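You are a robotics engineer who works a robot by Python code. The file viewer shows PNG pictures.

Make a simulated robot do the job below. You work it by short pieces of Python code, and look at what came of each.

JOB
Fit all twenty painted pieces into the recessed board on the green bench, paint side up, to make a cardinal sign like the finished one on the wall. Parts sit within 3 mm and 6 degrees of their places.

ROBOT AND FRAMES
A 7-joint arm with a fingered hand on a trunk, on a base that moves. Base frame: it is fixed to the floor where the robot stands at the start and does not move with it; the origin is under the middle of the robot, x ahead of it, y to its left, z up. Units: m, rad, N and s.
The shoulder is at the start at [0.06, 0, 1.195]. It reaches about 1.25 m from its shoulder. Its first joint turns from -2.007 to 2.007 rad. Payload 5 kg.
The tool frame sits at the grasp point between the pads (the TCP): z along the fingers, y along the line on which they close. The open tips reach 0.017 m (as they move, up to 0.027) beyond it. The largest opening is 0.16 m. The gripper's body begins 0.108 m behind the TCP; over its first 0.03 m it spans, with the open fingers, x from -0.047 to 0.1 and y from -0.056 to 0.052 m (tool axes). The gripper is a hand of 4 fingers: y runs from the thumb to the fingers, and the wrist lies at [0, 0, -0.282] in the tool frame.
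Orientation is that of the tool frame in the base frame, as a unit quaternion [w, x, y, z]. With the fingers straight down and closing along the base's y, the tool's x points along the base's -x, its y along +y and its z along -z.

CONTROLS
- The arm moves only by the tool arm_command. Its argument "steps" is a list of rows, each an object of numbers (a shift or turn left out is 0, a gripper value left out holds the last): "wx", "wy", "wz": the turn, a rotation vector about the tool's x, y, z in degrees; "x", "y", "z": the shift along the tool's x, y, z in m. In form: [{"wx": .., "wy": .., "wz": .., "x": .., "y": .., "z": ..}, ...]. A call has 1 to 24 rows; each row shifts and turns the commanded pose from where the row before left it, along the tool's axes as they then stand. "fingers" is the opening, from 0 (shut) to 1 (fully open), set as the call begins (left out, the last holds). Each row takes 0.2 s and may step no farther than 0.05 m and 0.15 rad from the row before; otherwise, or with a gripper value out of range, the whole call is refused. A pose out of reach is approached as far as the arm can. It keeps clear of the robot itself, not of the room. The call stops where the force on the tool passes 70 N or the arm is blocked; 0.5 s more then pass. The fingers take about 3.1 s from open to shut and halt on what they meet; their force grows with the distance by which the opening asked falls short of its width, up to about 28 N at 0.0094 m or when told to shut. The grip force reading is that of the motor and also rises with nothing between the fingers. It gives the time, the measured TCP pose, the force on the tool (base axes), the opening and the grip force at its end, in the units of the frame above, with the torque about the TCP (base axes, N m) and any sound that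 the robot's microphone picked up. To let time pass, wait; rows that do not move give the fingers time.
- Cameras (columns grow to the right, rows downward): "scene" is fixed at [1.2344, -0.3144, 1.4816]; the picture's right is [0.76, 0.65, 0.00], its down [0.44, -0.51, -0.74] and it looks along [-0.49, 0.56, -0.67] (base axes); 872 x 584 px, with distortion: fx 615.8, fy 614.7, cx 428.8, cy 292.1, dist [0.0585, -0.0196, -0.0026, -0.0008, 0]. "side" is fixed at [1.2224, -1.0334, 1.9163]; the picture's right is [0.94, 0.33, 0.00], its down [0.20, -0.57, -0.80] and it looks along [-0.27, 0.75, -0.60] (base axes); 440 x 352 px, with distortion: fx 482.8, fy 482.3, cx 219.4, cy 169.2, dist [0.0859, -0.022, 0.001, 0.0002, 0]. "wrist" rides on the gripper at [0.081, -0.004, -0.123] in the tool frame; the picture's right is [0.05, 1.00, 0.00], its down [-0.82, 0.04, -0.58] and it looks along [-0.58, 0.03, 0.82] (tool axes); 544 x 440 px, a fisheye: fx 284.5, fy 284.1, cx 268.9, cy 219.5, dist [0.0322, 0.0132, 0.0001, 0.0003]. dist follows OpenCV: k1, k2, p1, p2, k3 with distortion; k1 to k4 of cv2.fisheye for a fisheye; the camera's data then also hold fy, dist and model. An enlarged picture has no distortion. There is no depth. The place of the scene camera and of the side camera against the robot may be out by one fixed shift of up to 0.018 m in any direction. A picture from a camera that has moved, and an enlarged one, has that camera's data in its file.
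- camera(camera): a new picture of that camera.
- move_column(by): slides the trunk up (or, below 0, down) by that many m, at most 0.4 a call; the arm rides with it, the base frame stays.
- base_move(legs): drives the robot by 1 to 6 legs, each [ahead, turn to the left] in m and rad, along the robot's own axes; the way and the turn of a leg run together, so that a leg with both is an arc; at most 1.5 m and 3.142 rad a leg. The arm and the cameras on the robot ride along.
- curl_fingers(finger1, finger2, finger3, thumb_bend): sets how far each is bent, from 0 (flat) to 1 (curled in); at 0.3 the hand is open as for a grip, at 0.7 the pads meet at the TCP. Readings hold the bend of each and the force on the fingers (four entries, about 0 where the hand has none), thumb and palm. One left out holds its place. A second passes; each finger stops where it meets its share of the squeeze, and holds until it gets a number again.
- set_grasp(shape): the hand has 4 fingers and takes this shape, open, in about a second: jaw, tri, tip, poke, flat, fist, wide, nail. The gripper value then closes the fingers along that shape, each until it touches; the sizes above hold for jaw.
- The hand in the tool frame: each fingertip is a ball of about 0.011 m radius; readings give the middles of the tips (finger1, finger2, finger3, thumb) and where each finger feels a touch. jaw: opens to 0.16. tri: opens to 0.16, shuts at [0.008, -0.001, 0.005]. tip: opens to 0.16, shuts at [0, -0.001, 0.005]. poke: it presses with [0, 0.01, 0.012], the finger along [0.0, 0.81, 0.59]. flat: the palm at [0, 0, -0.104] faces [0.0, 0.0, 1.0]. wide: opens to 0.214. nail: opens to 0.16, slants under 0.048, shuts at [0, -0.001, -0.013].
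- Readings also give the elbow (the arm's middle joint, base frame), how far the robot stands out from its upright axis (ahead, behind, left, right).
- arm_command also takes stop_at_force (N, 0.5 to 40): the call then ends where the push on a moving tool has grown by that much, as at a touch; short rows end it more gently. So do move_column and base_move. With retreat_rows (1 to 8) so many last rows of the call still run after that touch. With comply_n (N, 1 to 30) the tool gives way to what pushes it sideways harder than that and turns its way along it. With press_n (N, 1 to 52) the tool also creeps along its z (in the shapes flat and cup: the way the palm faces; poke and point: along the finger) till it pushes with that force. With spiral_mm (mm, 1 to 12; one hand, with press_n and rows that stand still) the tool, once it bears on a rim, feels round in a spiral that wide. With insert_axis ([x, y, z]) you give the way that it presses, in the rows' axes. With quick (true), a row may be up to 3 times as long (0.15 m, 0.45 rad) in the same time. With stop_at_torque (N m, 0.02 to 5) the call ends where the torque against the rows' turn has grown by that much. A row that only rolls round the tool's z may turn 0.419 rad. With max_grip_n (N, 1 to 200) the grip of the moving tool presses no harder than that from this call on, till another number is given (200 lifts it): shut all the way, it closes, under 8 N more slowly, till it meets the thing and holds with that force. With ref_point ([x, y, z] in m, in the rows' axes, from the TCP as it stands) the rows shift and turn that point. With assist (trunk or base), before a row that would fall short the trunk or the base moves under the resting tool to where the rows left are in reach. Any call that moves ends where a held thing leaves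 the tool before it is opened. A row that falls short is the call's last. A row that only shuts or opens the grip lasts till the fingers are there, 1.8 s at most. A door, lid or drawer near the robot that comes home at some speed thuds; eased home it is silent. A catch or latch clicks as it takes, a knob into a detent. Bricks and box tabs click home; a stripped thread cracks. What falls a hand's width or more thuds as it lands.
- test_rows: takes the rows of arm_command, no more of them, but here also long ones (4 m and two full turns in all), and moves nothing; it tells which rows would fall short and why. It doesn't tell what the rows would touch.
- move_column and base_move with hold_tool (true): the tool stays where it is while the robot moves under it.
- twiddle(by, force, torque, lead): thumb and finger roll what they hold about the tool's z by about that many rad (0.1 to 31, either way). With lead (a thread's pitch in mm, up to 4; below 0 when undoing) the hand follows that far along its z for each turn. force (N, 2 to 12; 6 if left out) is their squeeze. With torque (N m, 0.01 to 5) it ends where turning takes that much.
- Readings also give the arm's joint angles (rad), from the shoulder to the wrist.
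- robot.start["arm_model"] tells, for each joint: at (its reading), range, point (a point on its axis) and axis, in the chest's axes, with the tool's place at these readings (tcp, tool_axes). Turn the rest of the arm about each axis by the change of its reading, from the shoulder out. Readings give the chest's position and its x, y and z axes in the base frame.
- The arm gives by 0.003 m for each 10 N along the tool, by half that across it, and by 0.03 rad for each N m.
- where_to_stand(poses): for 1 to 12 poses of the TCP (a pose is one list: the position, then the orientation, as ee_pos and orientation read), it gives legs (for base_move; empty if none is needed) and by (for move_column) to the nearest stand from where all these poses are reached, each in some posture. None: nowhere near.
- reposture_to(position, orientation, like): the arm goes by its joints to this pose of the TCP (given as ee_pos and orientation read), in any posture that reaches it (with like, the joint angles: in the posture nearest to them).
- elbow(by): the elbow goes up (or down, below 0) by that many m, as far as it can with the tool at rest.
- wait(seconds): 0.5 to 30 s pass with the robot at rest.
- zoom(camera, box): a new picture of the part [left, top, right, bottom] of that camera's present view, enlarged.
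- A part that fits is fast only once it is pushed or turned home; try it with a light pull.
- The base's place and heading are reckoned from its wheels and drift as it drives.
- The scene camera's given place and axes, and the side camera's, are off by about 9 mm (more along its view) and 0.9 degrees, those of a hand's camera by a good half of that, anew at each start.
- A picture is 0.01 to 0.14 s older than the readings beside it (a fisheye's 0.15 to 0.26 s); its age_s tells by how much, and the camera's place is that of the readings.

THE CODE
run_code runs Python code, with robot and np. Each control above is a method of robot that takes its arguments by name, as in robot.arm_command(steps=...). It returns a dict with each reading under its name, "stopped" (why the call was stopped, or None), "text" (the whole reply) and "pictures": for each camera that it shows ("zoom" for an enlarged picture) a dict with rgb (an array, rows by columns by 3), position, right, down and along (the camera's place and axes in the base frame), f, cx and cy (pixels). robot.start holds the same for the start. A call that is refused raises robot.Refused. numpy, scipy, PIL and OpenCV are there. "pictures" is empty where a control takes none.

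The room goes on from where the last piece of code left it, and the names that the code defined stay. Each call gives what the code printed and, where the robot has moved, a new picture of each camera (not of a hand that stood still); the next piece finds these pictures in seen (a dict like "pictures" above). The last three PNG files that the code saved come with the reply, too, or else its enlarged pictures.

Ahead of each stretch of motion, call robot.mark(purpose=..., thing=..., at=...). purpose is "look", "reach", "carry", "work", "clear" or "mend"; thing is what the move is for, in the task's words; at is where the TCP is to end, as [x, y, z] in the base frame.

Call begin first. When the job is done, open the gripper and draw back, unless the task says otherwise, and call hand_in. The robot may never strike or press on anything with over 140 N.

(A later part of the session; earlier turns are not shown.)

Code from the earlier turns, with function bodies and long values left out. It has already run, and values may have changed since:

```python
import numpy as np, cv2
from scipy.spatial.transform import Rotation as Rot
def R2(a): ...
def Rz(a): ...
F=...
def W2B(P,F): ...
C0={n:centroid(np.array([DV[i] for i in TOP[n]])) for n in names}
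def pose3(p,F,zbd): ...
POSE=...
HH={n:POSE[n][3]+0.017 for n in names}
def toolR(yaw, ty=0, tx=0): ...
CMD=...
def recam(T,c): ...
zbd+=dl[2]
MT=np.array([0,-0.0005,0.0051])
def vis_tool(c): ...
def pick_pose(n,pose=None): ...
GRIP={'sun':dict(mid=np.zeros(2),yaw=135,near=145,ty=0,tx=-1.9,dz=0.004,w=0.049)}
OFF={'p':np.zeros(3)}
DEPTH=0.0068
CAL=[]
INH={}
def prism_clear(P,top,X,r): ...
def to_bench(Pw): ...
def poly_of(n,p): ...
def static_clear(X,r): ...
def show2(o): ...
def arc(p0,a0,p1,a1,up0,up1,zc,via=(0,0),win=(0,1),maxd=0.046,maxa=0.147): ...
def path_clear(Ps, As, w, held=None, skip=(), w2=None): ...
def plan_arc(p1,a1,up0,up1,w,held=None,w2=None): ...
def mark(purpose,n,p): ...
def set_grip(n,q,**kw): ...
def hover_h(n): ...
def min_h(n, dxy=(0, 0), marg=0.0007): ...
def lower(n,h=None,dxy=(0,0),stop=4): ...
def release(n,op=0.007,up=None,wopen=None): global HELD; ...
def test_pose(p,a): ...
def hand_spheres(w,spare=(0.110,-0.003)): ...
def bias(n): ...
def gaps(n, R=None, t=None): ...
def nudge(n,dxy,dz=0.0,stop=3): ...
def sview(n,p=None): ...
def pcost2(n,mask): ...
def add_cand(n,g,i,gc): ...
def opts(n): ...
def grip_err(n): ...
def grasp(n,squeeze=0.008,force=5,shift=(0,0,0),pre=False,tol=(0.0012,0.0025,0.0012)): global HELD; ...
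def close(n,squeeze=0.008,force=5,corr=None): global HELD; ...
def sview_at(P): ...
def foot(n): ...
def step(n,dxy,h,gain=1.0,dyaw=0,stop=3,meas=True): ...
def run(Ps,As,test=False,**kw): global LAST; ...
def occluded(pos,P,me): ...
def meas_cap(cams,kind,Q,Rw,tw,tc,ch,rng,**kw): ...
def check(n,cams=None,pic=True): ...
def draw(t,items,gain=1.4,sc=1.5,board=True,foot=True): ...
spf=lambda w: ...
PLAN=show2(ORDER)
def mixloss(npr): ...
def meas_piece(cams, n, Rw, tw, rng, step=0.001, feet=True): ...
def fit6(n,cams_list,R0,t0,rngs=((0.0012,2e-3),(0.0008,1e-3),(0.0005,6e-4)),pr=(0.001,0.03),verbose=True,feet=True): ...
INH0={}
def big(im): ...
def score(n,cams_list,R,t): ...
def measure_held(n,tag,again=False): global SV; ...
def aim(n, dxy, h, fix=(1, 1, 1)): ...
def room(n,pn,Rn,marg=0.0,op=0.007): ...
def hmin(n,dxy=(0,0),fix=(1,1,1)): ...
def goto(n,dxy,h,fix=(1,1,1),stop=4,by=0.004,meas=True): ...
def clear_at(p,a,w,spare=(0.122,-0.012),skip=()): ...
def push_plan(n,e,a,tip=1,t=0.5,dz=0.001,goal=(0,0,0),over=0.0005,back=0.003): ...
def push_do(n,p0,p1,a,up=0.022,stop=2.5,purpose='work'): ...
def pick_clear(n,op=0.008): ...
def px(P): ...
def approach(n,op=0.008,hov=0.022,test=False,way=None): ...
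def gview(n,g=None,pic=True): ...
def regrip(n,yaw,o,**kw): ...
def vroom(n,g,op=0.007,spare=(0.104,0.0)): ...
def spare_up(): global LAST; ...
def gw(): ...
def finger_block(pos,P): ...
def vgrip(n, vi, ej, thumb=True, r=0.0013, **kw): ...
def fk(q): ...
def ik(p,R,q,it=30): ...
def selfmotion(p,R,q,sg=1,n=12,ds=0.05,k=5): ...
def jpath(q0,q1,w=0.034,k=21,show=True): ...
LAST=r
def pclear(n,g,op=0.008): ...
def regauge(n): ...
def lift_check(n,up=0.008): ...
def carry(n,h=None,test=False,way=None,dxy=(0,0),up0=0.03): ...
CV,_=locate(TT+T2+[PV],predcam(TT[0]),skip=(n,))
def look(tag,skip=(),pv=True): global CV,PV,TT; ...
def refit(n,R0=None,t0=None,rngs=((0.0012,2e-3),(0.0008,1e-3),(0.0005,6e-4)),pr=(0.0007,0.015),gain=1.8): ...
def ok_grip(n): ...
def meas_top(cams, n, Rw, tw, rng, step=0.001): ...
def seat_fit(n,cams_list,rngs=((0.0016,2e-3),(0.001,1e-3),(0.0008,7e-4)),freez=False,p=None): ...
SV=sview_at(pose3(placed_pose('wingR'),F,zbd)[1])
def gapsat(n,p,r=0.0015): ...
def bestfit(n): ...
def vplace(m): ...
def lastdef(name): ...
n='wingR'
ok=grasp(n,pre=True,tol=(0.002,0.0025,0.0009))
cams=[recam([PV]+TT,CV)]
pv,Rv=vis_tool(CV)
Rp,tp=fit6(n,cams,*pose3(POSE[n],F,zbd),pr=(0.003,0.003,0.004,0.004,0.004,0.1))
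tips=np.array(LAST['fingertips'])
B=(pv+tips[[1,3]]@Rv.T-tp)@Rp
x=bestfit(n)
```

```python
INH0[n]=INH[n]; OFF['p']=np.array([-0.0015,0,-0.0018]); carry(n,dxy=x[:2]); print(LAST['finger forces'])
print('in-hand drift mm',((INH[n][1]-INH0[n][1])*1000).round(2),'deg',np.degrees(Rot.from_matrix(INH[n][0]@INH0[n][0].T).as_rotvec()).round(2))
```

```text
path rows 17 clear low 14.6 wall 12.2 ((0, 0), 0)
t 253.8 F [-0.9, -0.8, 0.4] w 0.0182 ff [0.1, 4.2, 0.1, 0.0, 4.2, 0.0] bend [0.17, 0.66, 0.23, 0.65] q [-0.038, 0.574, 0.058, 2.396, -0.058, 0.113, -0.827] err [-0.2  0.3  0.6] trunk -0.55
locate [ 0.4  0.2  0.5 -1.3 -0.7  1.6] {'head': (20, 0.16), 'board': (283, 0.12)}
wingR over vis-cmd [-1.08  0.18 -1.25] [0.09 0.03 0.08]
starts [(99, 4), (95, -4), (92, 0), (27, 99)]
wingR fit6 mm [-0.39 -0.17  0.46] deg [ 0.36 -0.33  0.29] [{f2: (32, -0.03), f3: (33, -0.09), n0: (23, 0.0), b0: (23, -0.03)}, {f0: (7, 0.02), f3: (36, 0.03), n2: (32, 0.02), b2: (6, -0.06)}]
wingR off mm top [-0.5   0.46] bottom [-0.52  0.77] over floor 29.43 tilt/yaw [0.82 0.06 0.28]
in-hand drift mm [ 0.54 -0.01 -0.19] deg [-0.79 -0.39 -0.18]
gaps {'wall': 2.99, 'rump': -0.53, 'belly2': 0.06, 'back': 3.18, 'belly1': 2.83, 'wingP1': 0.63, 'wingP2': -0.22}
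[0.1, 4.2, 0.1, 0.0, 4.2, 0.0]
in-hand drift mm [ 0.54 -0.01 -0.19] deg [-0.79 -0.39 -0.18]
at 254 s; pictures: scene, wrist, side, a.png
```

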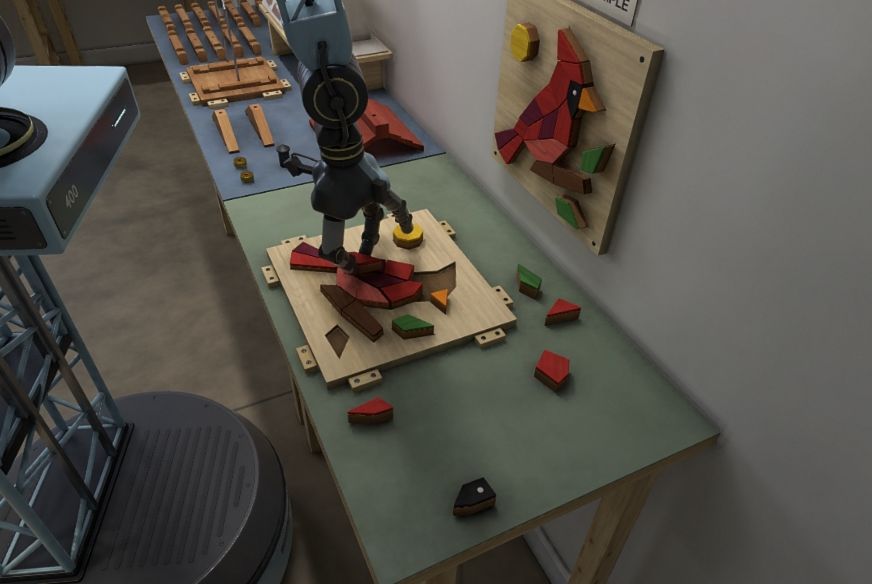

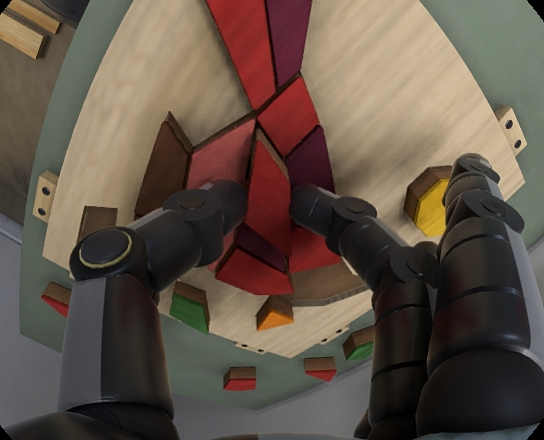

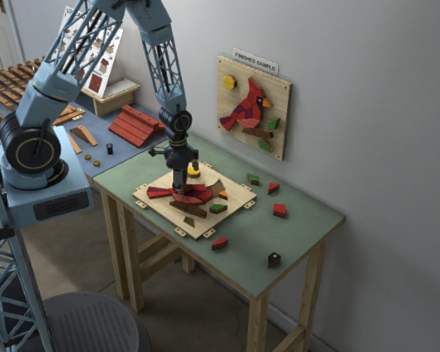

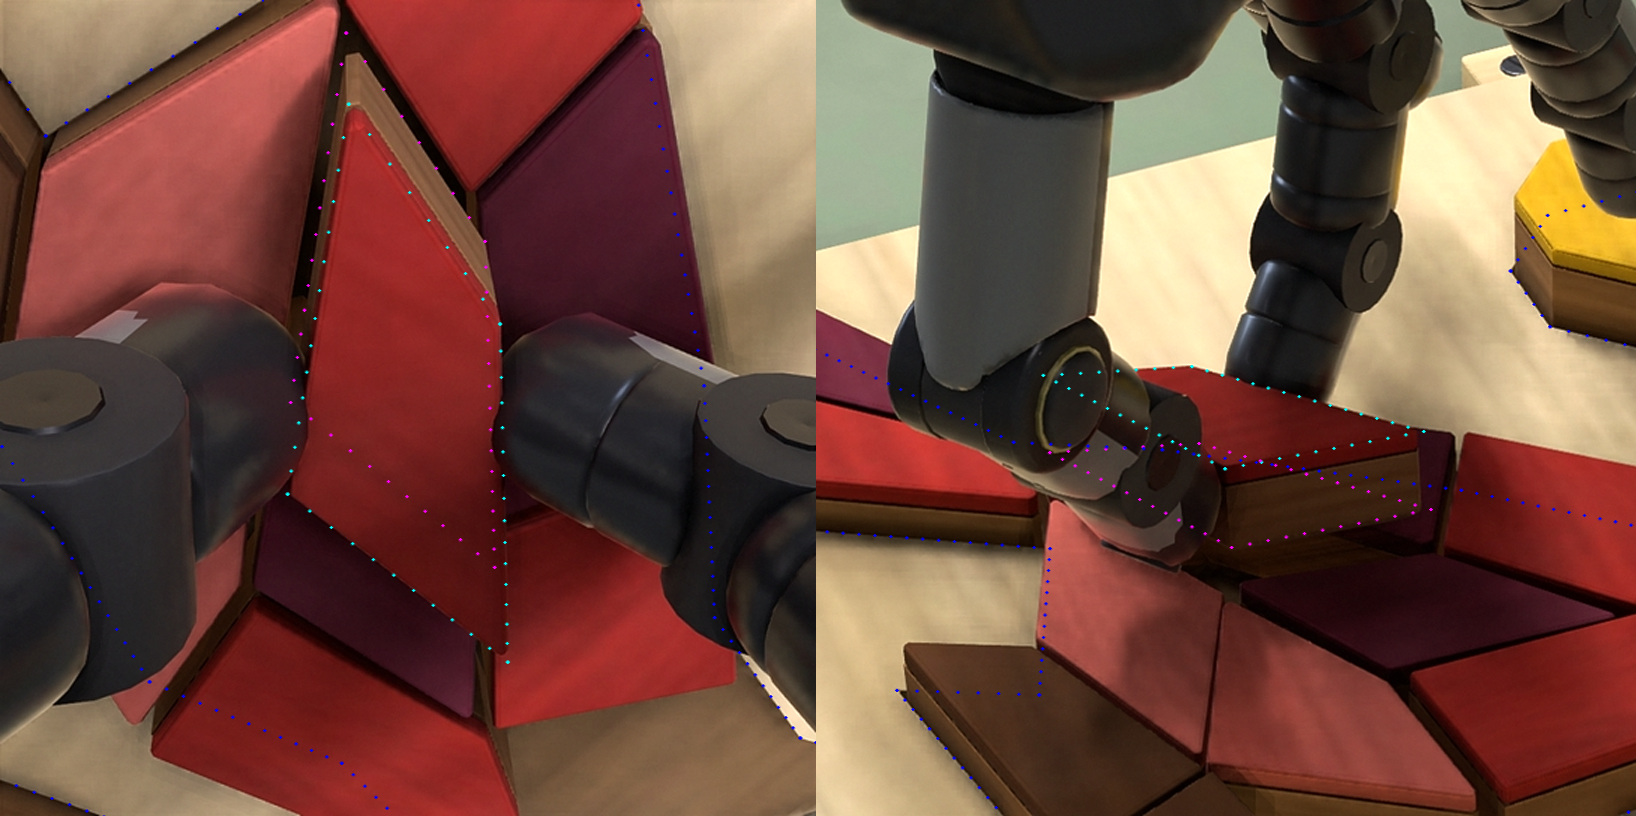

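```python
print(hmin(n,(0.0005,0.0013)))
r=goto(n,(-0.0007,0.0004),0.0202,stop=3); print(LAST['finger forces'])
```

```text
hand touches at foot height {'belly2': (17.2, [6, -30, 17]), 'sun': (9.5, [-30, 103, 1]), 'wingP1': (17.8, [6, 21, 18]), 'belly1': (9.7, [0, -24, 4])}
0.017763260948794206
step mm [-0.2   0.05 -9.21] deg [-0.3  -0.42  0.7 ]
t 255.2 F [0.5, 1.0, -0.2] w 0.0182 ff [0.0, 4.3, 0.0, 0.0, 4.2, 0.0] bend [0.17, 0.66, 0.23, 0.65] q [-0.061, 0.6, 0.04, 2.386, -0.054, 0.106, -0.813] err [-0.3 -0.5 -1.6] trunk -0.55
mean F [0.46, -0.29, -0.28] touch [None, [-0.0019, 0.0112, 0.0062], None, [-0.001, -0.0121, 0.0055]]
locate [-0.8  0.5 -1.2 -0.5 -4.6 -1.9] {'head': (14, 0.36), 'board': (255, 0.13)}
wingR down vis-cmd [-1.35  0.5  -2.09] [-0.1   0.25  0.07]
starts [(122, 2), (118, 0), (114, 99), (112, -2)]
wingR fit6 mm [0.15 0.15 0.08] deg [-0.51  0.49 -0.19] [{f2: (32, -0.01), f3: (31, 0.01), n0: (23, 0.0), b0: (23, -0.03)}, {f0: (6, 0.09), f3: (35, 0.0), n2: (32, 0.01)}]
wingR off mm top [-0.9   0.99] bottom [-0.78  1.  ] over floor 19.15 tilt/yaw [ 0.03 -0.31 -0.09]
in-hand drift mm [-0.36  0.22  0.22] deg [ 0.16 -0.04 -0.12]
gaps {'wall': 3.21, 'rump': -0.92, 'belly2': 0.62, 'back': 3.11, 'belly1': 3.12, 'wingP1': 0.3, 'wingP2': 0.11}
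[0.0, 4.3, 0.0, 0.0, 4.2, 0.0]
at 255 s; pictures: scene, wrist, side, a.png
```

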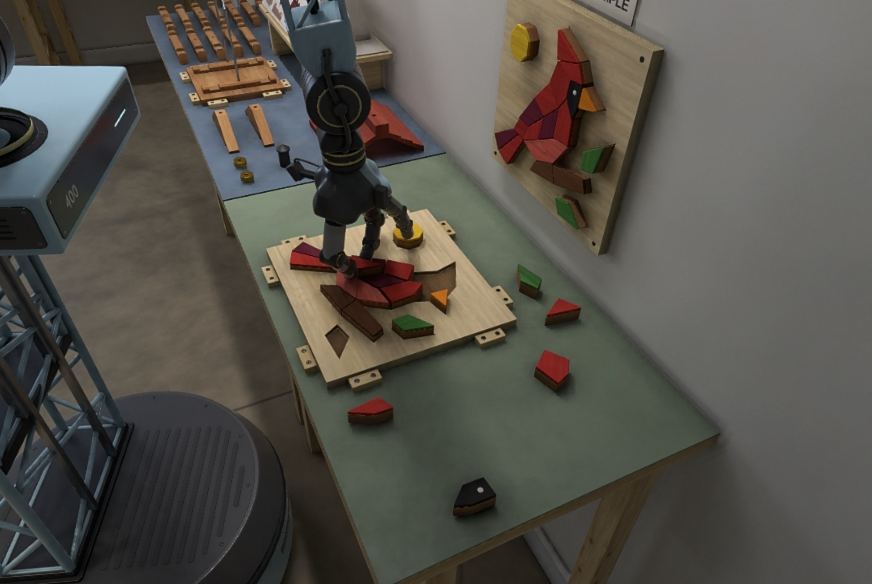

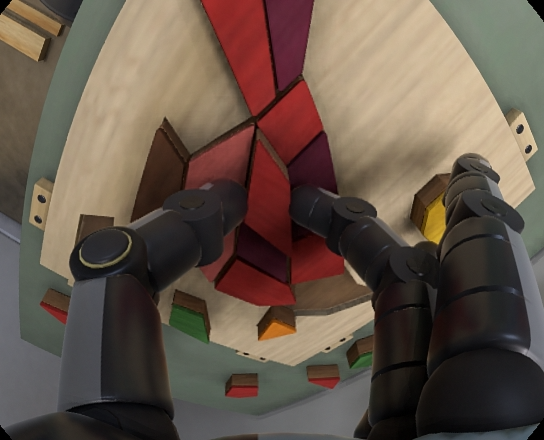

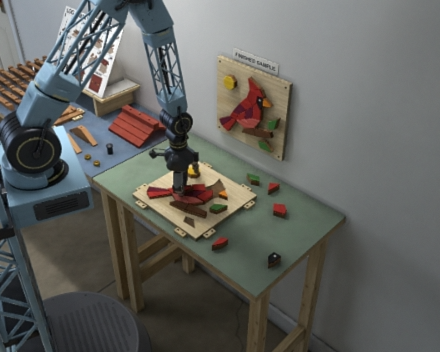

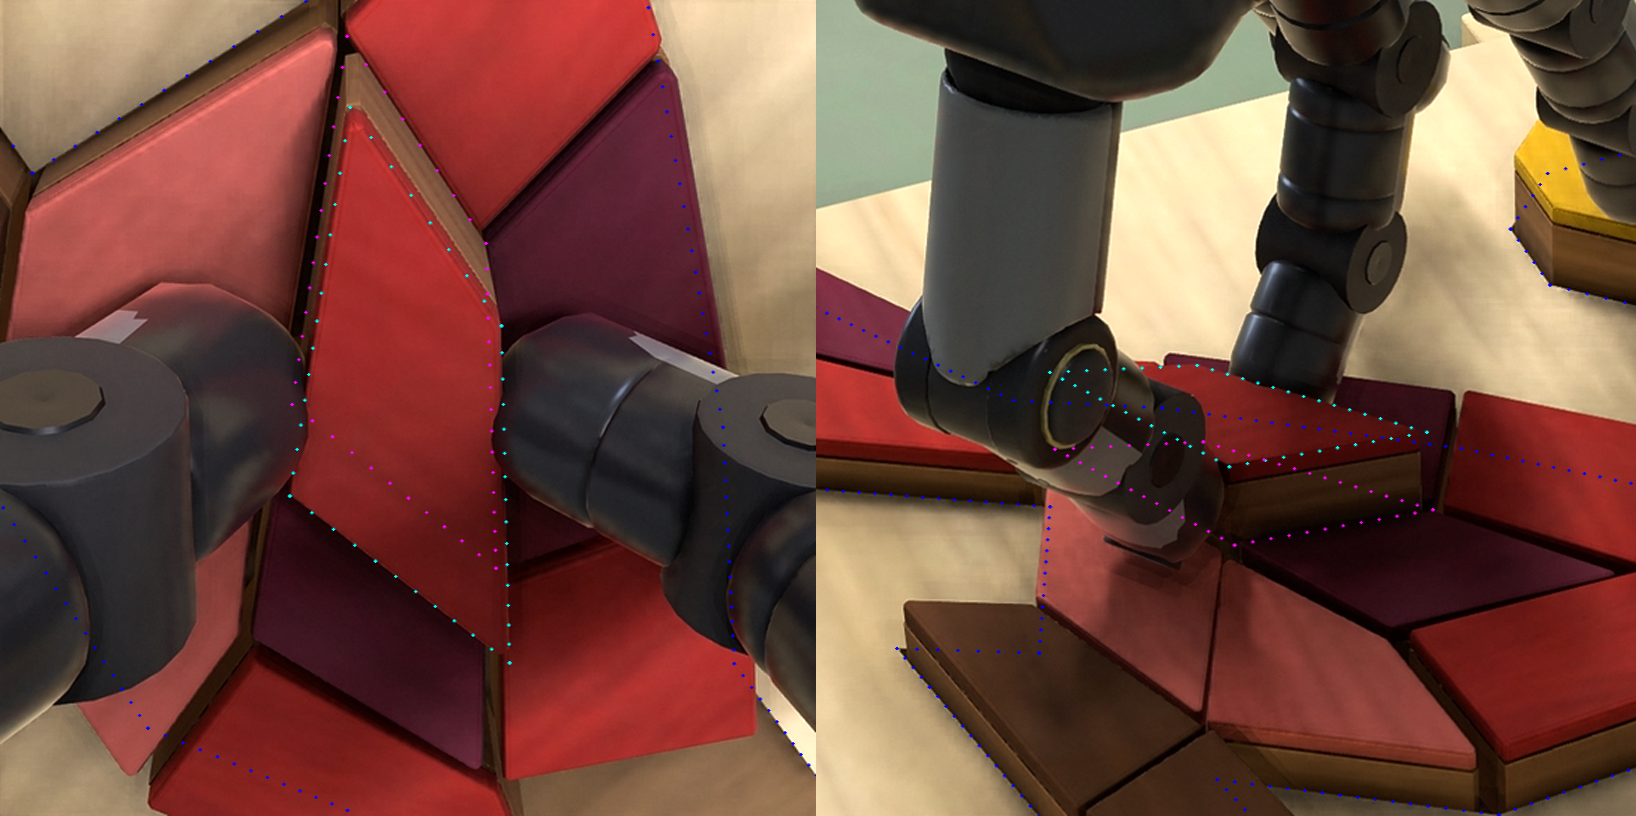

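```python
mark('carry',n,CMD['p']+np.r_[R2(F[2])@np.array([0.0016,0.0003]),0]); r=nudge(n,np.array([0.0008,0.0012]),dz=0,stop=4); print(LAST['finger forces'])
p=seat_fit('wingP2',[recam([PV]+TT,CV),[SV]],p=POSE['wingP2']+[0.001,0,0,0])
```

```text
nudge mm [1.58 0.2 ]
t 256.2 F [0.0, 0.3, -0.5] w 0.0182 ff [0.1, 4.2, 0.0, 0.1, 4.2, 0.0] bend [0.17, 0.66, 0.23, 0.65] q [-0.056, 0.6, 0.042, 2.384, -0.056, 0.108, -0.817] err [ 0.5 -0.3 -1.7] trunk -0.55
mean F [-0.39, -0.71, -0.15]
locate [-0.3  0.3 -0.5 -0.2 -4.5 -1.4] {'head': (14, 0.35), 'board': (255, 0.13)}
wingR home vis-cmd [-1.1   0.72 -2.21] [-0.07  0.25  0.06]
starts [(135, 99), (132, 2), (124, 0), (121, -2)]
wingR fit6 mm [ 0.08  0.06 -0.07] deg [ 0.06  0.07 -0.1 ] [{f2: (32, -0.01), f3: (31, 0.01), n0: (23, -0.0), b0: (23, -0.01)}, {f0: (6, 0.08), f3: (35, -0.01), n2: (32, 0.01)}]
wingR off mm top [0.87 1.58] bottom [0.95 1.61] over floor 18.97 tilt/yaw [ 0.07 -0.21 -0.15]
in-hand drift mm [-0.09  0.04  0.07] deg [-0.07  0.06  0.1 ]
gaps {'wall': 4.43, 'rump': 0.49, 'belly2': 0.42, 'back': 2.0, 'belly1': 2.79, 'wingP1': 0.99, 'wingP2': -1.48}
[0.1, 4.2, 0.0, 0.1, 4.2, 0.0]
wingP2 at [-0.01 -0.86] -0.61 z 0.01 [{1: (21, 0.06), 2: (40, 0.01), 3: (24, 0.03)}, {3: (35, 0.07)}]
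at 256 s; pictures: scene, wrist, side, a.png
```

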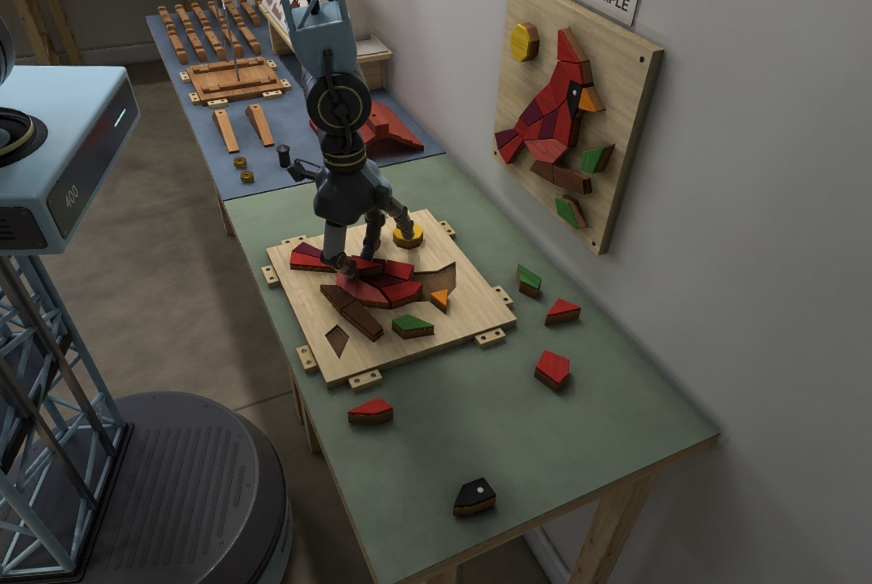

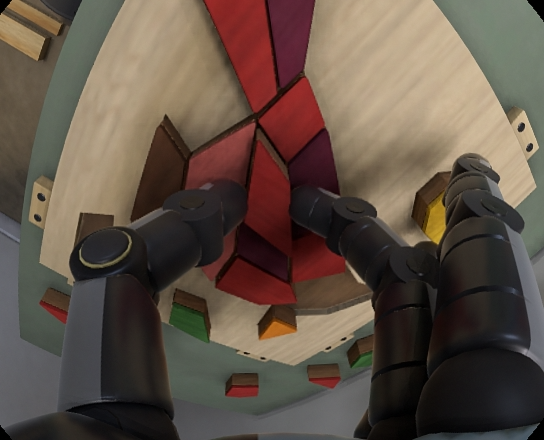

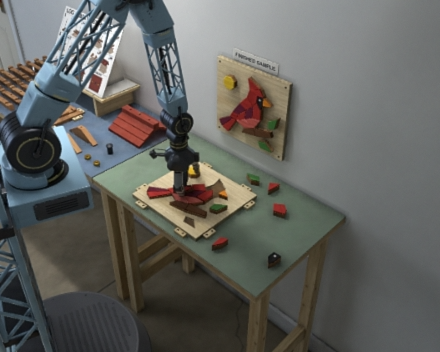

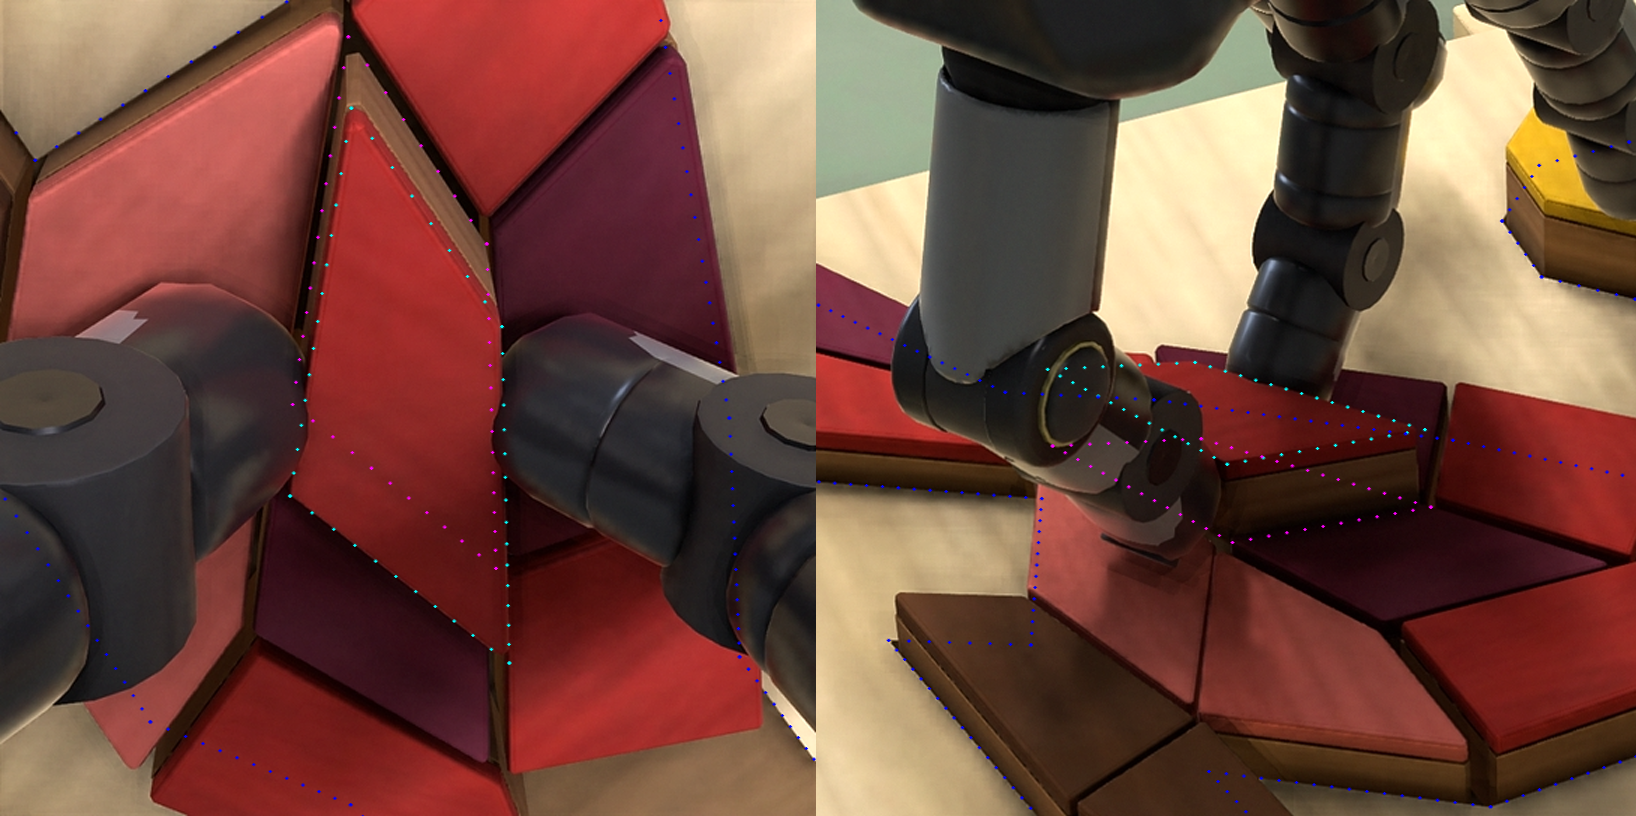

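```python
POSE['wingP2']=p; gaps(n); print(hmin(n,(0.00095,0.0016),(0,0,0)))
release(n,op=0.007)
SV=sview_at(pose3(POSE[n],F,zbd)[1])
for m in ['wingR','wingP2','belly2','rump','wingP1']: q=seat_fit(m,[recam([PV]+TT,CV),[SV]],freez=(m==n))
```

```text
gaps {'wall': 4.43, 'rump': 0.49, 'belly2': 0.42, 'back': 2.0, 'belly1': 2.79, 'wingP1': 0.99, 'wingP2': -0.03}
hand touches at foot height {'belly2': (16.9, [6, -30, 17]), 'sun': (8.8, [-30, 103, 1]), 'wingP1': (17.5, [6, 21, 18]), 'belly1': (9.2, [0, -24, 4])}
0.017510426484696466
t 258.3 F [0.9, 0.3, 0.1] w 0.0286 ff [0.0, 0.1, 0.0, 0.0, 0.1, 0.1] bend [0.02, 0.62, 0.02, 0.63] q [-0.054, 0.576, 0.045, 2.388, -0.056, 0.129, -0.815] err [-0.1  0.5 -1. ] trunk -0.55
locate [-1.1  0.1  0.2  0.2 -4.9 -1.7] {'head': (16, 0.17), 'board': (290, 0.15)}
wingR up vis-cmd [-1.58  0.76 -1.66] [-0.08  0.28  0.04]
wingR fit6 mm [1.43 0.95 0.67] deg [ 0.86  0.48 -0.19] [{f2: (32, -0.02), f3: (43, 0.01), n0: (23, -0.07)}, {f3: (43, 0.01)}]
wingR off mm top [0.92 1.45] bottom [0.63 1.67] over floor 0.68 tilt/yaw [ 0.59  0.79 -0.19]
wingR seated at [1.28 2.12] -0.36
wingR at [0.97 1.87] -0.55 z 0.58 [{1: (40, -0.01), 2: (32, -0.02), 3: (43, -0.02)}, {3: (43, 0.01)}]
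wingP2 at [ 0.05 -0.99] -0.53 z 0.01 [{1: (33, 0.03), 2: (40, 0.03), 3: (35, -0.01)}, {0: (33, 0.19), 3: (35, 0.09)}]
belly2 at [-1.78  0.  ] -1.26 z 0.0 [{1: (22, 0.02), 3: (40, 0.0)}, {0: (34, -0.0), 2: (23, -0.02), 3: (9, 0.1)}]
rump at [-0.02  0.91] -0.54 z 0.0 [{1: (23, 0.09), 2: (23, -0.04), 3: (23, 0.15)}, {}]
wingP1 at [-0.88 -0.01] -0.09 z 0.01 [{1: (44, 0.1), 2: (7, 0.39), 3: (42, 0.02)}, {2: (29, 0.01), 3: (45, 0.06)}]
at 258 s; pictures: scene, wrist, side, a.png
```

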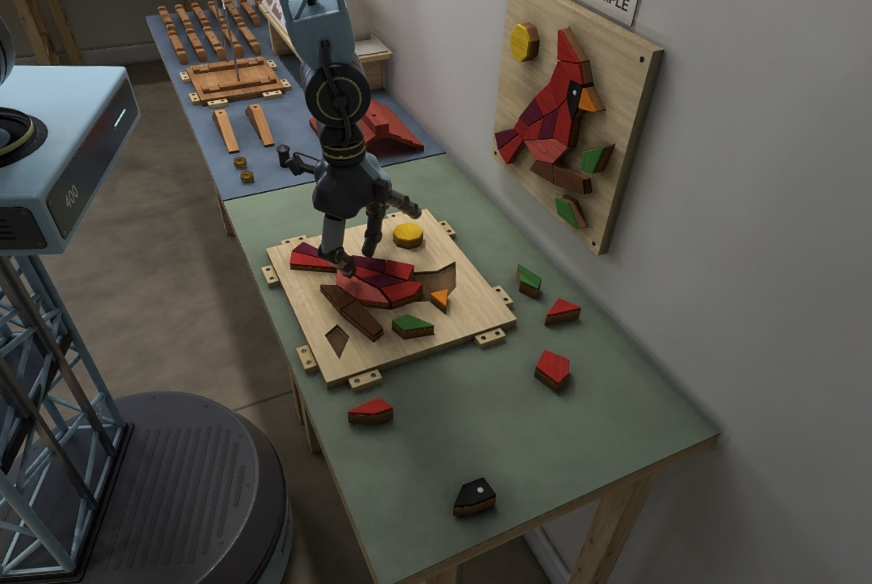

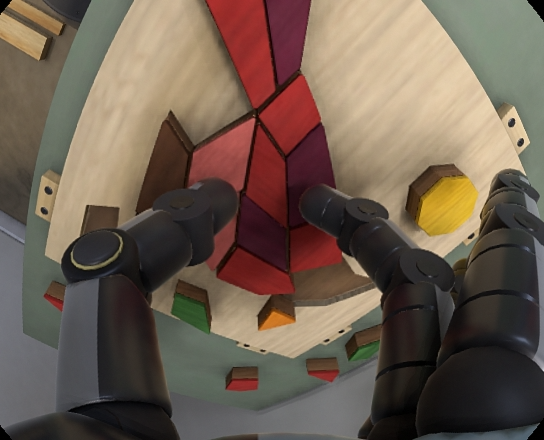

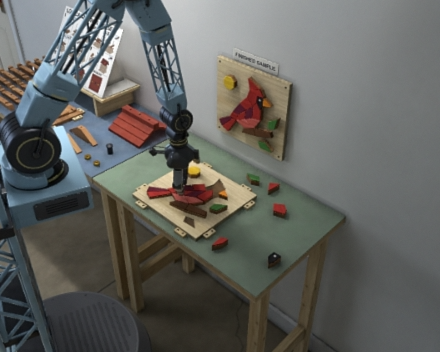

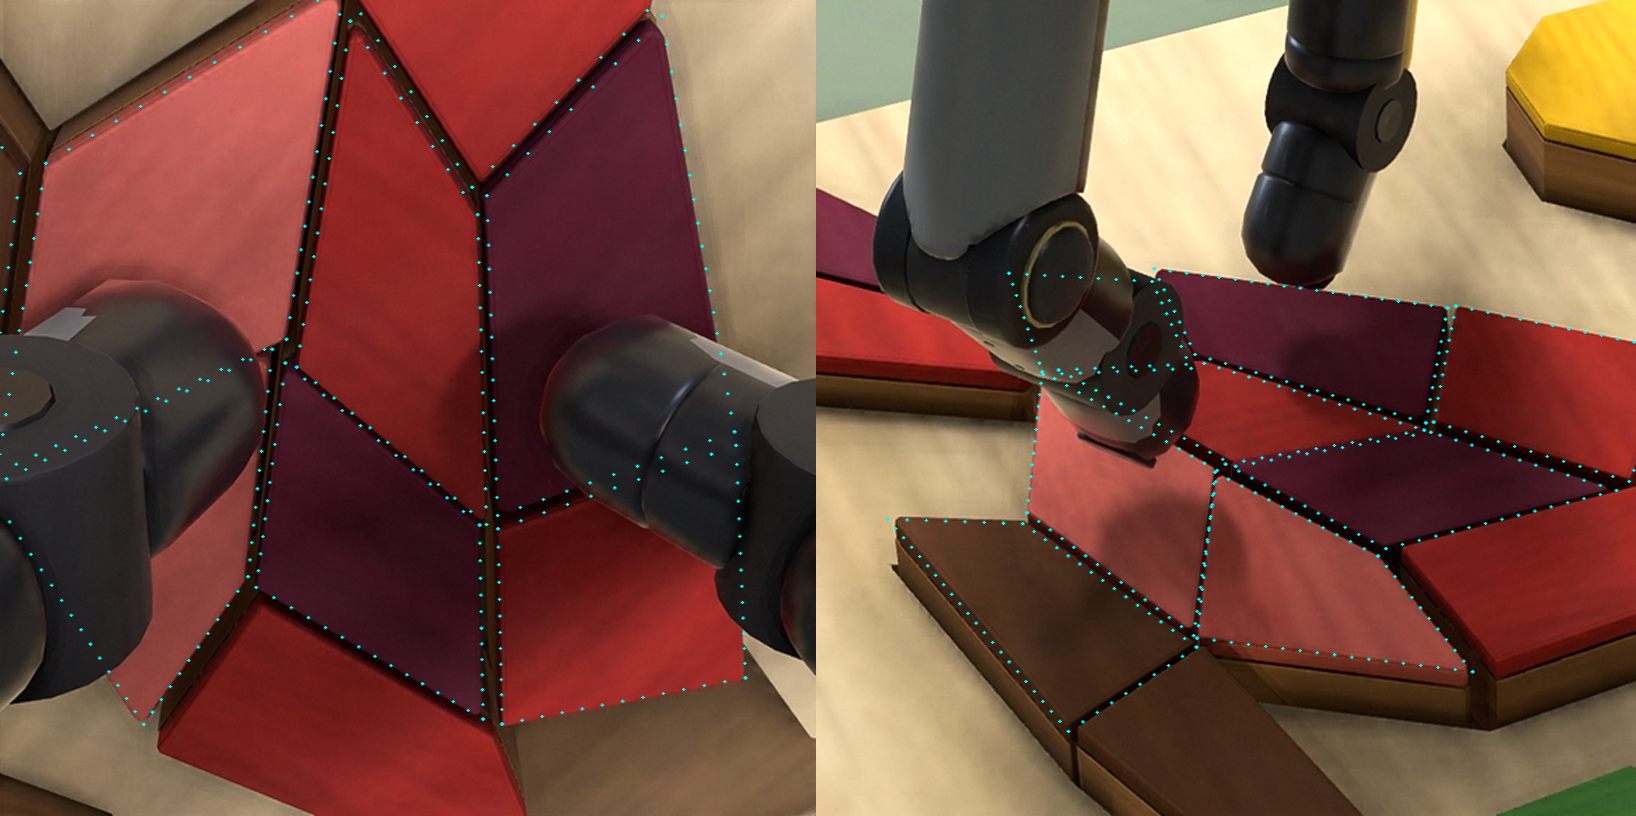

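```python
cl=[recam([PV]+TT,CV),[SV]]
for m in ['wingR','wingP2','wingP1']: POSE[m]=seat_fit(m,cl)
from contextlib import contextmanager
@contextmanager
def assume(ms):
    old={m:POSE[m].copy() for m in ms}
    for m in ms: POSE[m]=np.r_[C0[m],0,HH[m]-DEPTH]
    try: yield
    finally:
        for m in ms: POSE[m]=old[m]
for m in ['leafD','head','crest','neck','mask']: set_grip(m,PLAN[m]); print(m,POSE[m].round(4),C0[m].round(4))
print('--- head first')
for tx in (-3,):
    g=regrip('head',99.1,-0.0045,dz=0.0028,tx=tx,ty=0); pclear('head',g); vroom('head',g)
print('--- leafD after head')
with assume(['head']):
    for ty in (14,20):
      for tx in (-5.4,-8,-10):
        g=regrip('leafD',40.5,0.005,ty=ty,tx=tx,dz=0.0035+max(0,-tx-5.4)*0.0004); print(ty,tx,end=' '); pclear('leafD',g); vroom('leafD',g)
print('--- leafD first')
for ty in (14,17,20):
      for tx in (-5.4,-7):
        g=regrip('leafD',40.5,0.005,ty=ty,tx=tx,dz=0.0035+max(0,-tx-5.4)*0.0004); print(ty,tx,end=' '); pclear('leafD',g); vroom('leafD',g)
print('--- head after leafD')
with assume(['leafD']):
    for ty in (0,8,-8):
      for tx in (-3,-6,-8):
        g=regrip('head',99.1,-0.0045,dz=0.0028+max(0,-tx-3)*0.0004,tx=tx,ty=ty); print(ty,tx,end=' '); pclear('head',g); vroom('head',g)
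    for ty in (0,8,-8):
      for tx in (-3,-7):
        g=regrip('head',279.1,0.0045,dz=0.0028+max(0,-tx-3)*0.0004,tx=tx,ty=ty); g['near']=2; print(ty,tx,end=' '); pclear('head',g); vroom('head',g)
gview('leafD',regrip('leafD',40.5,0.005))
```

```text
wingR at [1.28 2.13] -0.44 z 0.01 [{1: (40, 0.02), 2: (32, 0.01), 3: (43, 0.01)}, {3: (42, 0.21)}]
wingP2 at [ 0.05 -0.99] -0.53 z 0.01 [{1: (33, 0.03), 2: (40, 0.03), 3: (35, -0.01)}, {0: (33, 0.19), 3: (35, 0.09)}]
wingP1 at [-0.88 -0.01] -0.09 z 0.01 [{1: (44, 0.1), 2: (7, 0.39), 3: (42, 0.02)}, {2: (29, 0.01), 3: (45, 0.06)}]
leafD [ 0.0923  0.2157 -2.9242  0.0089] [ 0.091  -0.1115]
head [ 0.2312 -0.1119  1.4502  0.0077] [0.0452 0.0877]
crest [ 0.1739  0.2249 -1.2594  0.008 ] [0.0216 0.1073]
neck [0.2676 0.1462 0.9774 0.0064] [0.0223 0.0605]
mask [ 0.3936 -0.0491  0.0239  0.0064] [0.0583 0.0557]
--- head first
yaw 99.1 o -4.5 {'fa': 5.0, 'm1': 8.1, 'm2': 7.8, 'com': 5.5, 'w': 22.8} pick 182 wall 298.8 {'branchR': 5.5} place {}
--- leafD after head
yaw 40.5 o 5.0 {'fa': 12.0, 'm1': 9.3, 'm2': 3.3, 'com': 2.9, 'w': 34.4} 14 -5.4 pick 233 wall 3.5 {'static': 3.6, 'head': -2.2} place {'board': (2.6, [6, -38, 17])}
yaw 40.5 o 5.0 {'fa': 12.0, 'm1': 9.3, 'm2': 3.3, 'com': 2.9, 'w': 34.4} 14 -8 pick 233 wall -1.7 {'static': 1.5, 'head': -1.2} place {'board': (5.2, [6, -38, 17])}
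yaw 40.5 o 5.0 {'fa': 12.0, 'm1': 9.3, 'm2': 3.3, 'com': 2.9, 'w': 34.4} 14 -10 pick 233 wall -6.4 {'static': -0.5, 'head': 0.0} place {'board': (7.2, [6, -38, 17])}
yaw 40.5 o 5.0 {'fa': 12.0, 'm1': 9.3, 'm2': 3.3, 'com': 2.9, 'w': 34.4} 20 -5.4 pick 233 wall 13.1 {'static': 0.4, 'head': -5.7} place {'board': (2.8, [6, -38, 17])}
yaw 40.5 o 5.0 {'fa': 12.0, 'm1': 9.3, 'm2': 3.3, 'com': 2.9, 'w': 34.4} 20 -8 pick 233 wall 9.7 {'static': 1.3, 'head': -1.5} place {'board': (5.5, [6, -38, 17])}
yaw 40.5 o 5.0 {'fa': 12.0, 'm1': 9.3, 'm2': 3.3, 'com': 2.9, 'w': 34.4} 20 -10 pick 233 wall 7.1 {'static': -0.8, 'head': -1.1} place {'board': (7.5, [6, -38, 17])}
--- leafD first
yaw 40.5 o 5.0 {'fa': 12.0, 'm1': 9.3, 'm2': 3.3, 'com': 2.9, 'w': 34.4} 14 -5.4 pick 233 wall 3.5 {'static': 3.6} place {'board': (2.6, [6, -38, 17])}
yaw 40.5 o 5.0 {'fa': 12.0, 'm1': 9.3, 'm2': 3.3, 'com': 2.9, 'w': 34.4} 14 -7 pick 233 wall 0.7 {'static': 2.5} place {'board': (4.2, [6, -38, 17])}
yaw 40.5 o 5.0 {'fa': 12.0, 'm1': 9.3, 'm2': 3.3, 'com': 2.9, 'w': 34.4} 17 -5.4 pick 233 wall 8.2 {'static': 2.0} place {'board': (2.7, [6, -38, 17])}
yaw 40.5 o 5.0 {'fa': 12.0, 'm1': 9.3, 'm2': 3.3, 'com': 2.9, 'w': 34.4} 17 -7 pick 233 wall 6.0 {'static': 2.4} place {'board': (4.4, [6, -38, 17])}
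yaw 40.5 o 5.0 {'fa': 12.0, 'm1': 9.3, 'm2': 3.3, 'com': 2.9, 'w': 34.4} 20 -5.4 pick 233 wall 13.1 {'static': 0.4} place {'board': (2.8, [6, -38, 17])}
yaw 40.5 o 5.0 {'fa': 12.0, 'm1': 9.3, 'm2': 3.3, 'com': 2.9, 'w': 34.4} 20 -7 pick 233 wall 10.9 {'static': 2.3} place {'board': (4.5, [6, -38, 17])}
--- head after leafD
yaw 99.1 o -4.5 {'fa': 5.0, 'm1': 8.1, 'm2': 7.8, 'com': 5.5, 'w': 22.8} 0 -3 pick 182 wall 298.8 {'branchR': 5.5} place {}
yaw 99.1 o -4.5 {'fa': 5.0, 'm1': 8.1, 'm2': 7.8, 'com': 5.5, 'w': 22.8} 0 -6 pick 182 wall 298.2 {'static': 3.7} place {}
yaw 99.1 o -4.5 {'fa': 5.0, 'm1': 8.1, 'm2': 7.8, 'com': 5.5, 'w': 22.8} 0 -8 pick 182 wall 297.9 {'static': 1.9} place {}
yaw 99.1 o -4.5 {'fa': 5.0, 'm1': 8.1, 'm2': 7.8, 'com': 5.5, 'w': 22.8} 8 -3 pick 182 wall 319.4 {'static': 1.9} place {'board': (-0.8, [6, 21, 18])}
yaw 99.1 o -4.5 {'fa': 5.0, 'm1': 8.1, 'm2': 7.8, 'com': 5.5, 'w': 22.8} 8 -6 pick 182 wall 319.1 {'static': 3.0} place {'board': (-0.8, [6, 21, 18])}
yaw 99.1 o -4.5 {'fa': 5.0, 'm1': 8.1, 'm2': 7.8, 'com': 5.5, 'w': 22.8} 8 -8 pick 182 wall 318.9 {'static': 1.2} place {'board': (-0.8, [6, 21, 18]), 'breast': (-0.2, [0, -35, -12])}
yaw 99.1 o -4.5 {'fa': 5.0, 'm1': 8.1, 'm2': 7.8, 'com': 5.5, 'w': 22.8} -8 -3 pick 182 wall 258.9 {'static': 1.9, 'branchR': 3.7} place {'board': (-0.8, [-6, 21, 18])}
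yaw 99.1 o -4.5 {'fa': 5.0, 'm1': 8.1, 'm2': 7.8, 'com': 5.5, 'w': 22.8} -8 -6 pick 182 wall 258.3 {'static': 3.0, 'branchR': 5.0} place {'board': (-0.8, [-6, 21, 18])}
yaw 99.1 o -4.5 {'fa': 5.0, 'm1': 8.1, 'm2': 7.8, 'com': 5.5, 'w': 22.8} -8 -8 pick 182 wall 257.9 {'static': 1.2} place {'board': (-0.8, [-6, 21, 18])}
yaw 279.1 o 4.5 {'fa': 5.0, 'm1': 7.8, 'm2': 8.1, 'com': 5.5, 'w': 22.8} 0 -3 pick 2 wall 259.8 {} place {'board': (0.3, [-6, -31, 17]), 'breast': (1.8, [-30, 104, 0]), 'leafU': (3.1, [30, 104, 0]), 'belly1': (0.1, [-30, 104, 0])}
yaw 279.1 o 4.5 {'fa': 5.0, 'm1': 7.8, 'm2': 8.1, 'com': 5.5, 'w': 22.8} 0 -7 pick 2 wall 260.2 {'static': 2.8} place {'board': (4.0, [-6, -31, 17])}
yaw 279.1 o 4.5 {'fa': 5.0, 'm1': 7.8, 'm2': 8.1, 'com': 5.5, 'w': 22.8} 8 -3 pick 2 wall 241.2 {'static': 5.8} place {'board': (1.0, [6, -31, 17]), 'leafU': (7.6, [30, 104, 0])}
yaw 279.1 o 4.5 {'fa': 5.0, 'm1': 7.8, 'm2': 8.1, 'com': 5.5, 'w': 22.8} 8 -7 pick 2 wall 241.5 {'static': 2.1} place {'board': (4.7, [6, -31, 17]), 'leafU': (1.9, [30, 104, 0])}
yaw 279.1 o 4.5 {'fa': 5.0, 'm1': 7.8, 'm2': 8.1, 'com': 5.5, 'w': 22.8} -8 -3 pick 2 wall 280.2 {'static': 5.8} place {'board': (1.0, [-6, -31, 17]), 'breast': (6.0, [-30, 104, 0]), 'belly1': (4.3, [-30, 104, 0]), 'wingP2': (0.6, [-30, 104, 0])}
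yaw 279.1 o 4.5 {'fa': 5.0, 'm1': 7.8, 'm2': 8.1, 'com': 5.5, 'w': 22.8} -8 -7 pick 2 wall 280.6 {'static': 2.1} place {'board': (4.7, [-6, -31, 17]), 'breast': (0.4, [-30, 104, 0])}
yaw 40.5 o 5.0 {'fa': 12.0, 'm1': 9.3, 'm2': 3.3, 'com': 2.9, 'w': 34.4} do -3.0 {'fa': 12.0, 'm1': 12.4, 'm2': 0.3, 'com': 0.1, 'w': 35.6, 'j1': 1.0, 'j2': 3.0}
do -1.5 {'fa': 12.0, 'm1': 10.8, 'm2': 1.8, 'com': 1.4, 'w': 35.0, 'j1': 1.0, 'j2': 3.0}
do 0 {'fa': 12.0, 'm1': 9.3, 'm2': 3.3, 'com': 2.9, 'w': 34.4, 'j1': 1.0, 'j2': 3.0}
do 1.5 {'fa': 12.0, 'm1': 7.8, 'm2': 4.8, 'com': 4.4, 'w': 33.8, 'j1': 1.0, 'j2': 3.0}
do 3.0 {'fa': 12.0, 'm1': 6.2, 'm2': 6.4, 'com': 5.9, 'w': 33.3, 'j1': 1.0, 'j2': 3.0}
tool x (shift +x) points along [-0.65  0.76]  do+ along [-0.65  0.76]
at 258 s; pictures: g.png
```

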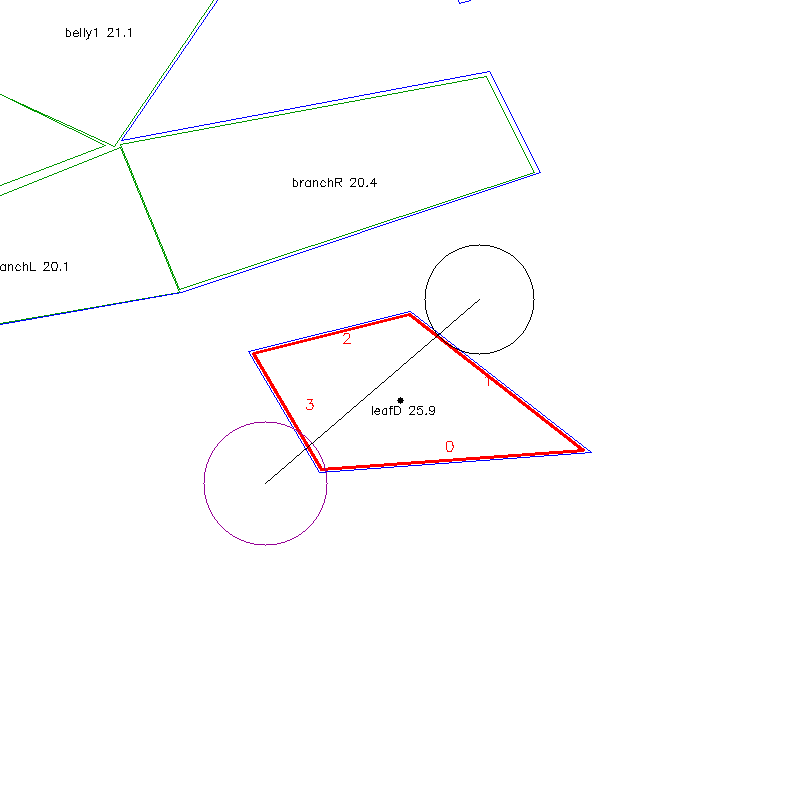

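```python
with assume(['leafD']):
    g=regrip('head',99.1,-0.0045,dz=0.0028,tx=-3,ty=0); old=GRIP['head']; GRIP['head']=g; pt,at=pick_pose('head'); GRIP['head']=old
    for w_,sp in ((g['w']+0.008,(0.123,-0.013)),(g['w'],(0.107,-0.002)),(g['w'],(0.1,0.002))):
        S=hand_spheres(w_,sp); X=to_bench(pt+S[:,:3]@toolR(*at).T); print('head pick vs leafD',prism_clear(poly_of('leafD',POSE['leafD']),POSE['leafD'][3]+0.017,X,S[:,3]).min()*1000)
n='leafD'; GRIP[n]=regrip(n,40.5,0.0048,ty=20,tx=-7,dz=0.0038); pclear(n,GRIP[n]); vroom(n,GRIP[n])
pt,at=pick_pose(n); print(pt,at)
for dzz in (0,0.01,0.022,0.03,0.045):
    S=hand_spheres(GRIP[n]['w']+0.008,(0.123,-0.013)); X=to_bench(pt+[0,0,dzz]+S[:,:3]@toolR(*at).T); c,cw=static_clear(X,S[:,3]); print(dzz,'low',round(c.min()*1000,1),(S[c.argmin()]*1000).round(),'wall',round(cw.min()*1000,1),(S[cw.argmin()]*1000).round())
OFF['p']=np.array([-0.002,0,-0.0016]); SL[:]=[0,0.004]
print(approach(n,test=True))
print([ (j['range']) for j in robot.start['arm_model']['joints']] if 'joints' in robot.start['arm_model'] else robot.start['arm_model'])
```

```text
yaw 99.1 o -4.5 {'fa': 5.0, 'm1': 8.1, 'm2': 7.8, 'com': 5.5, 'w': 22.8} head pick vs leafD 10.128982626797074
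head pick vs leafD 8.246332116750853
head pick vs leafD 8.748312085712026
yaw 40.5 o 4.8 {'fa': 12.0, 'm1': 9.5, 'm2': 3.1, 'com': 2.7, 'w': 34.5} pick 233 wall 10.6 {'static': 2.6} place {'board': (4.1, [6, -38, 17])}
[0.87494705 0.36128863 0.8257591 ] [232.95349939  20.          -7.        ]
0 low 2.6 [  6. -38.  17.   2.] wall 10.6 [ -55.  -12. -133.   12.]
0.01 low 12.6 [  6. -38.  17.   2.] wall 8.5 [ -55.  -12. -133.   12.]
0.022 low 24.6 [  6. -38.  17.   2.] wall 8.0 [  0. -60. -57.  16.]
0.03 low 31.3 [ 6. 32. 18.  2.] wall 8.0 [  0. -60. -57.  16.]
0.045 low 44.4 [ 6. 32. 18.  2.] wall 5.9 [ -55.  -12. -133.   12.]
path rows 15 clear low 11.0 wall 8.0 ((0, 0), 0)
15 every row is in reach

True
{'at': [0.36093, 0.34051, 0.40945, 2.05582, -0.18867, 0.78034, -1.40866], 'range': [[-1.95477, 1.95477], [-0.31416, 2.70526], [-2.56563, 2.56563], [0.03491, 2.56563], [-2.86234, 2.86234], [-2.00713, 2.00713], [-3.00197, 3.00197]], 'point': [[0.0599, -0.0001, -0.0999], [0.0599, -0.0001, 0.0001], [0.1067, -0.0177, 0.1412], [0.2569, -0.0561, 0.4574], [0.3904, -0.0423, 0.3825], [0.6079, -0.0065, 0.1599], [0.6079, -0.0064, 0.0899]], 'axis': [[0.0001, 0.0, -1.0], [0.3531, 0.9356, 0.0001], [0.3124, -0.118, 0.9426], [-0.0272, 0.9907, 0.133], [0.6944, 0.1145, -0.7105], [-0.1616, 0.9869, 0.0011], [0.0001, 0.0011, -1.0]], 'slides': [False, False, False, False, False, False, False], 'tcp': [0.608, -0.0062, -0.1219], 'tool_axes': [[-1.0, -0.0001, -0.0001], [-0.0001, 1.0, 0.0011], [0.0001, 0.0011, -1.0]]}
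at 258 s; pictures: scene, wrist, side
```

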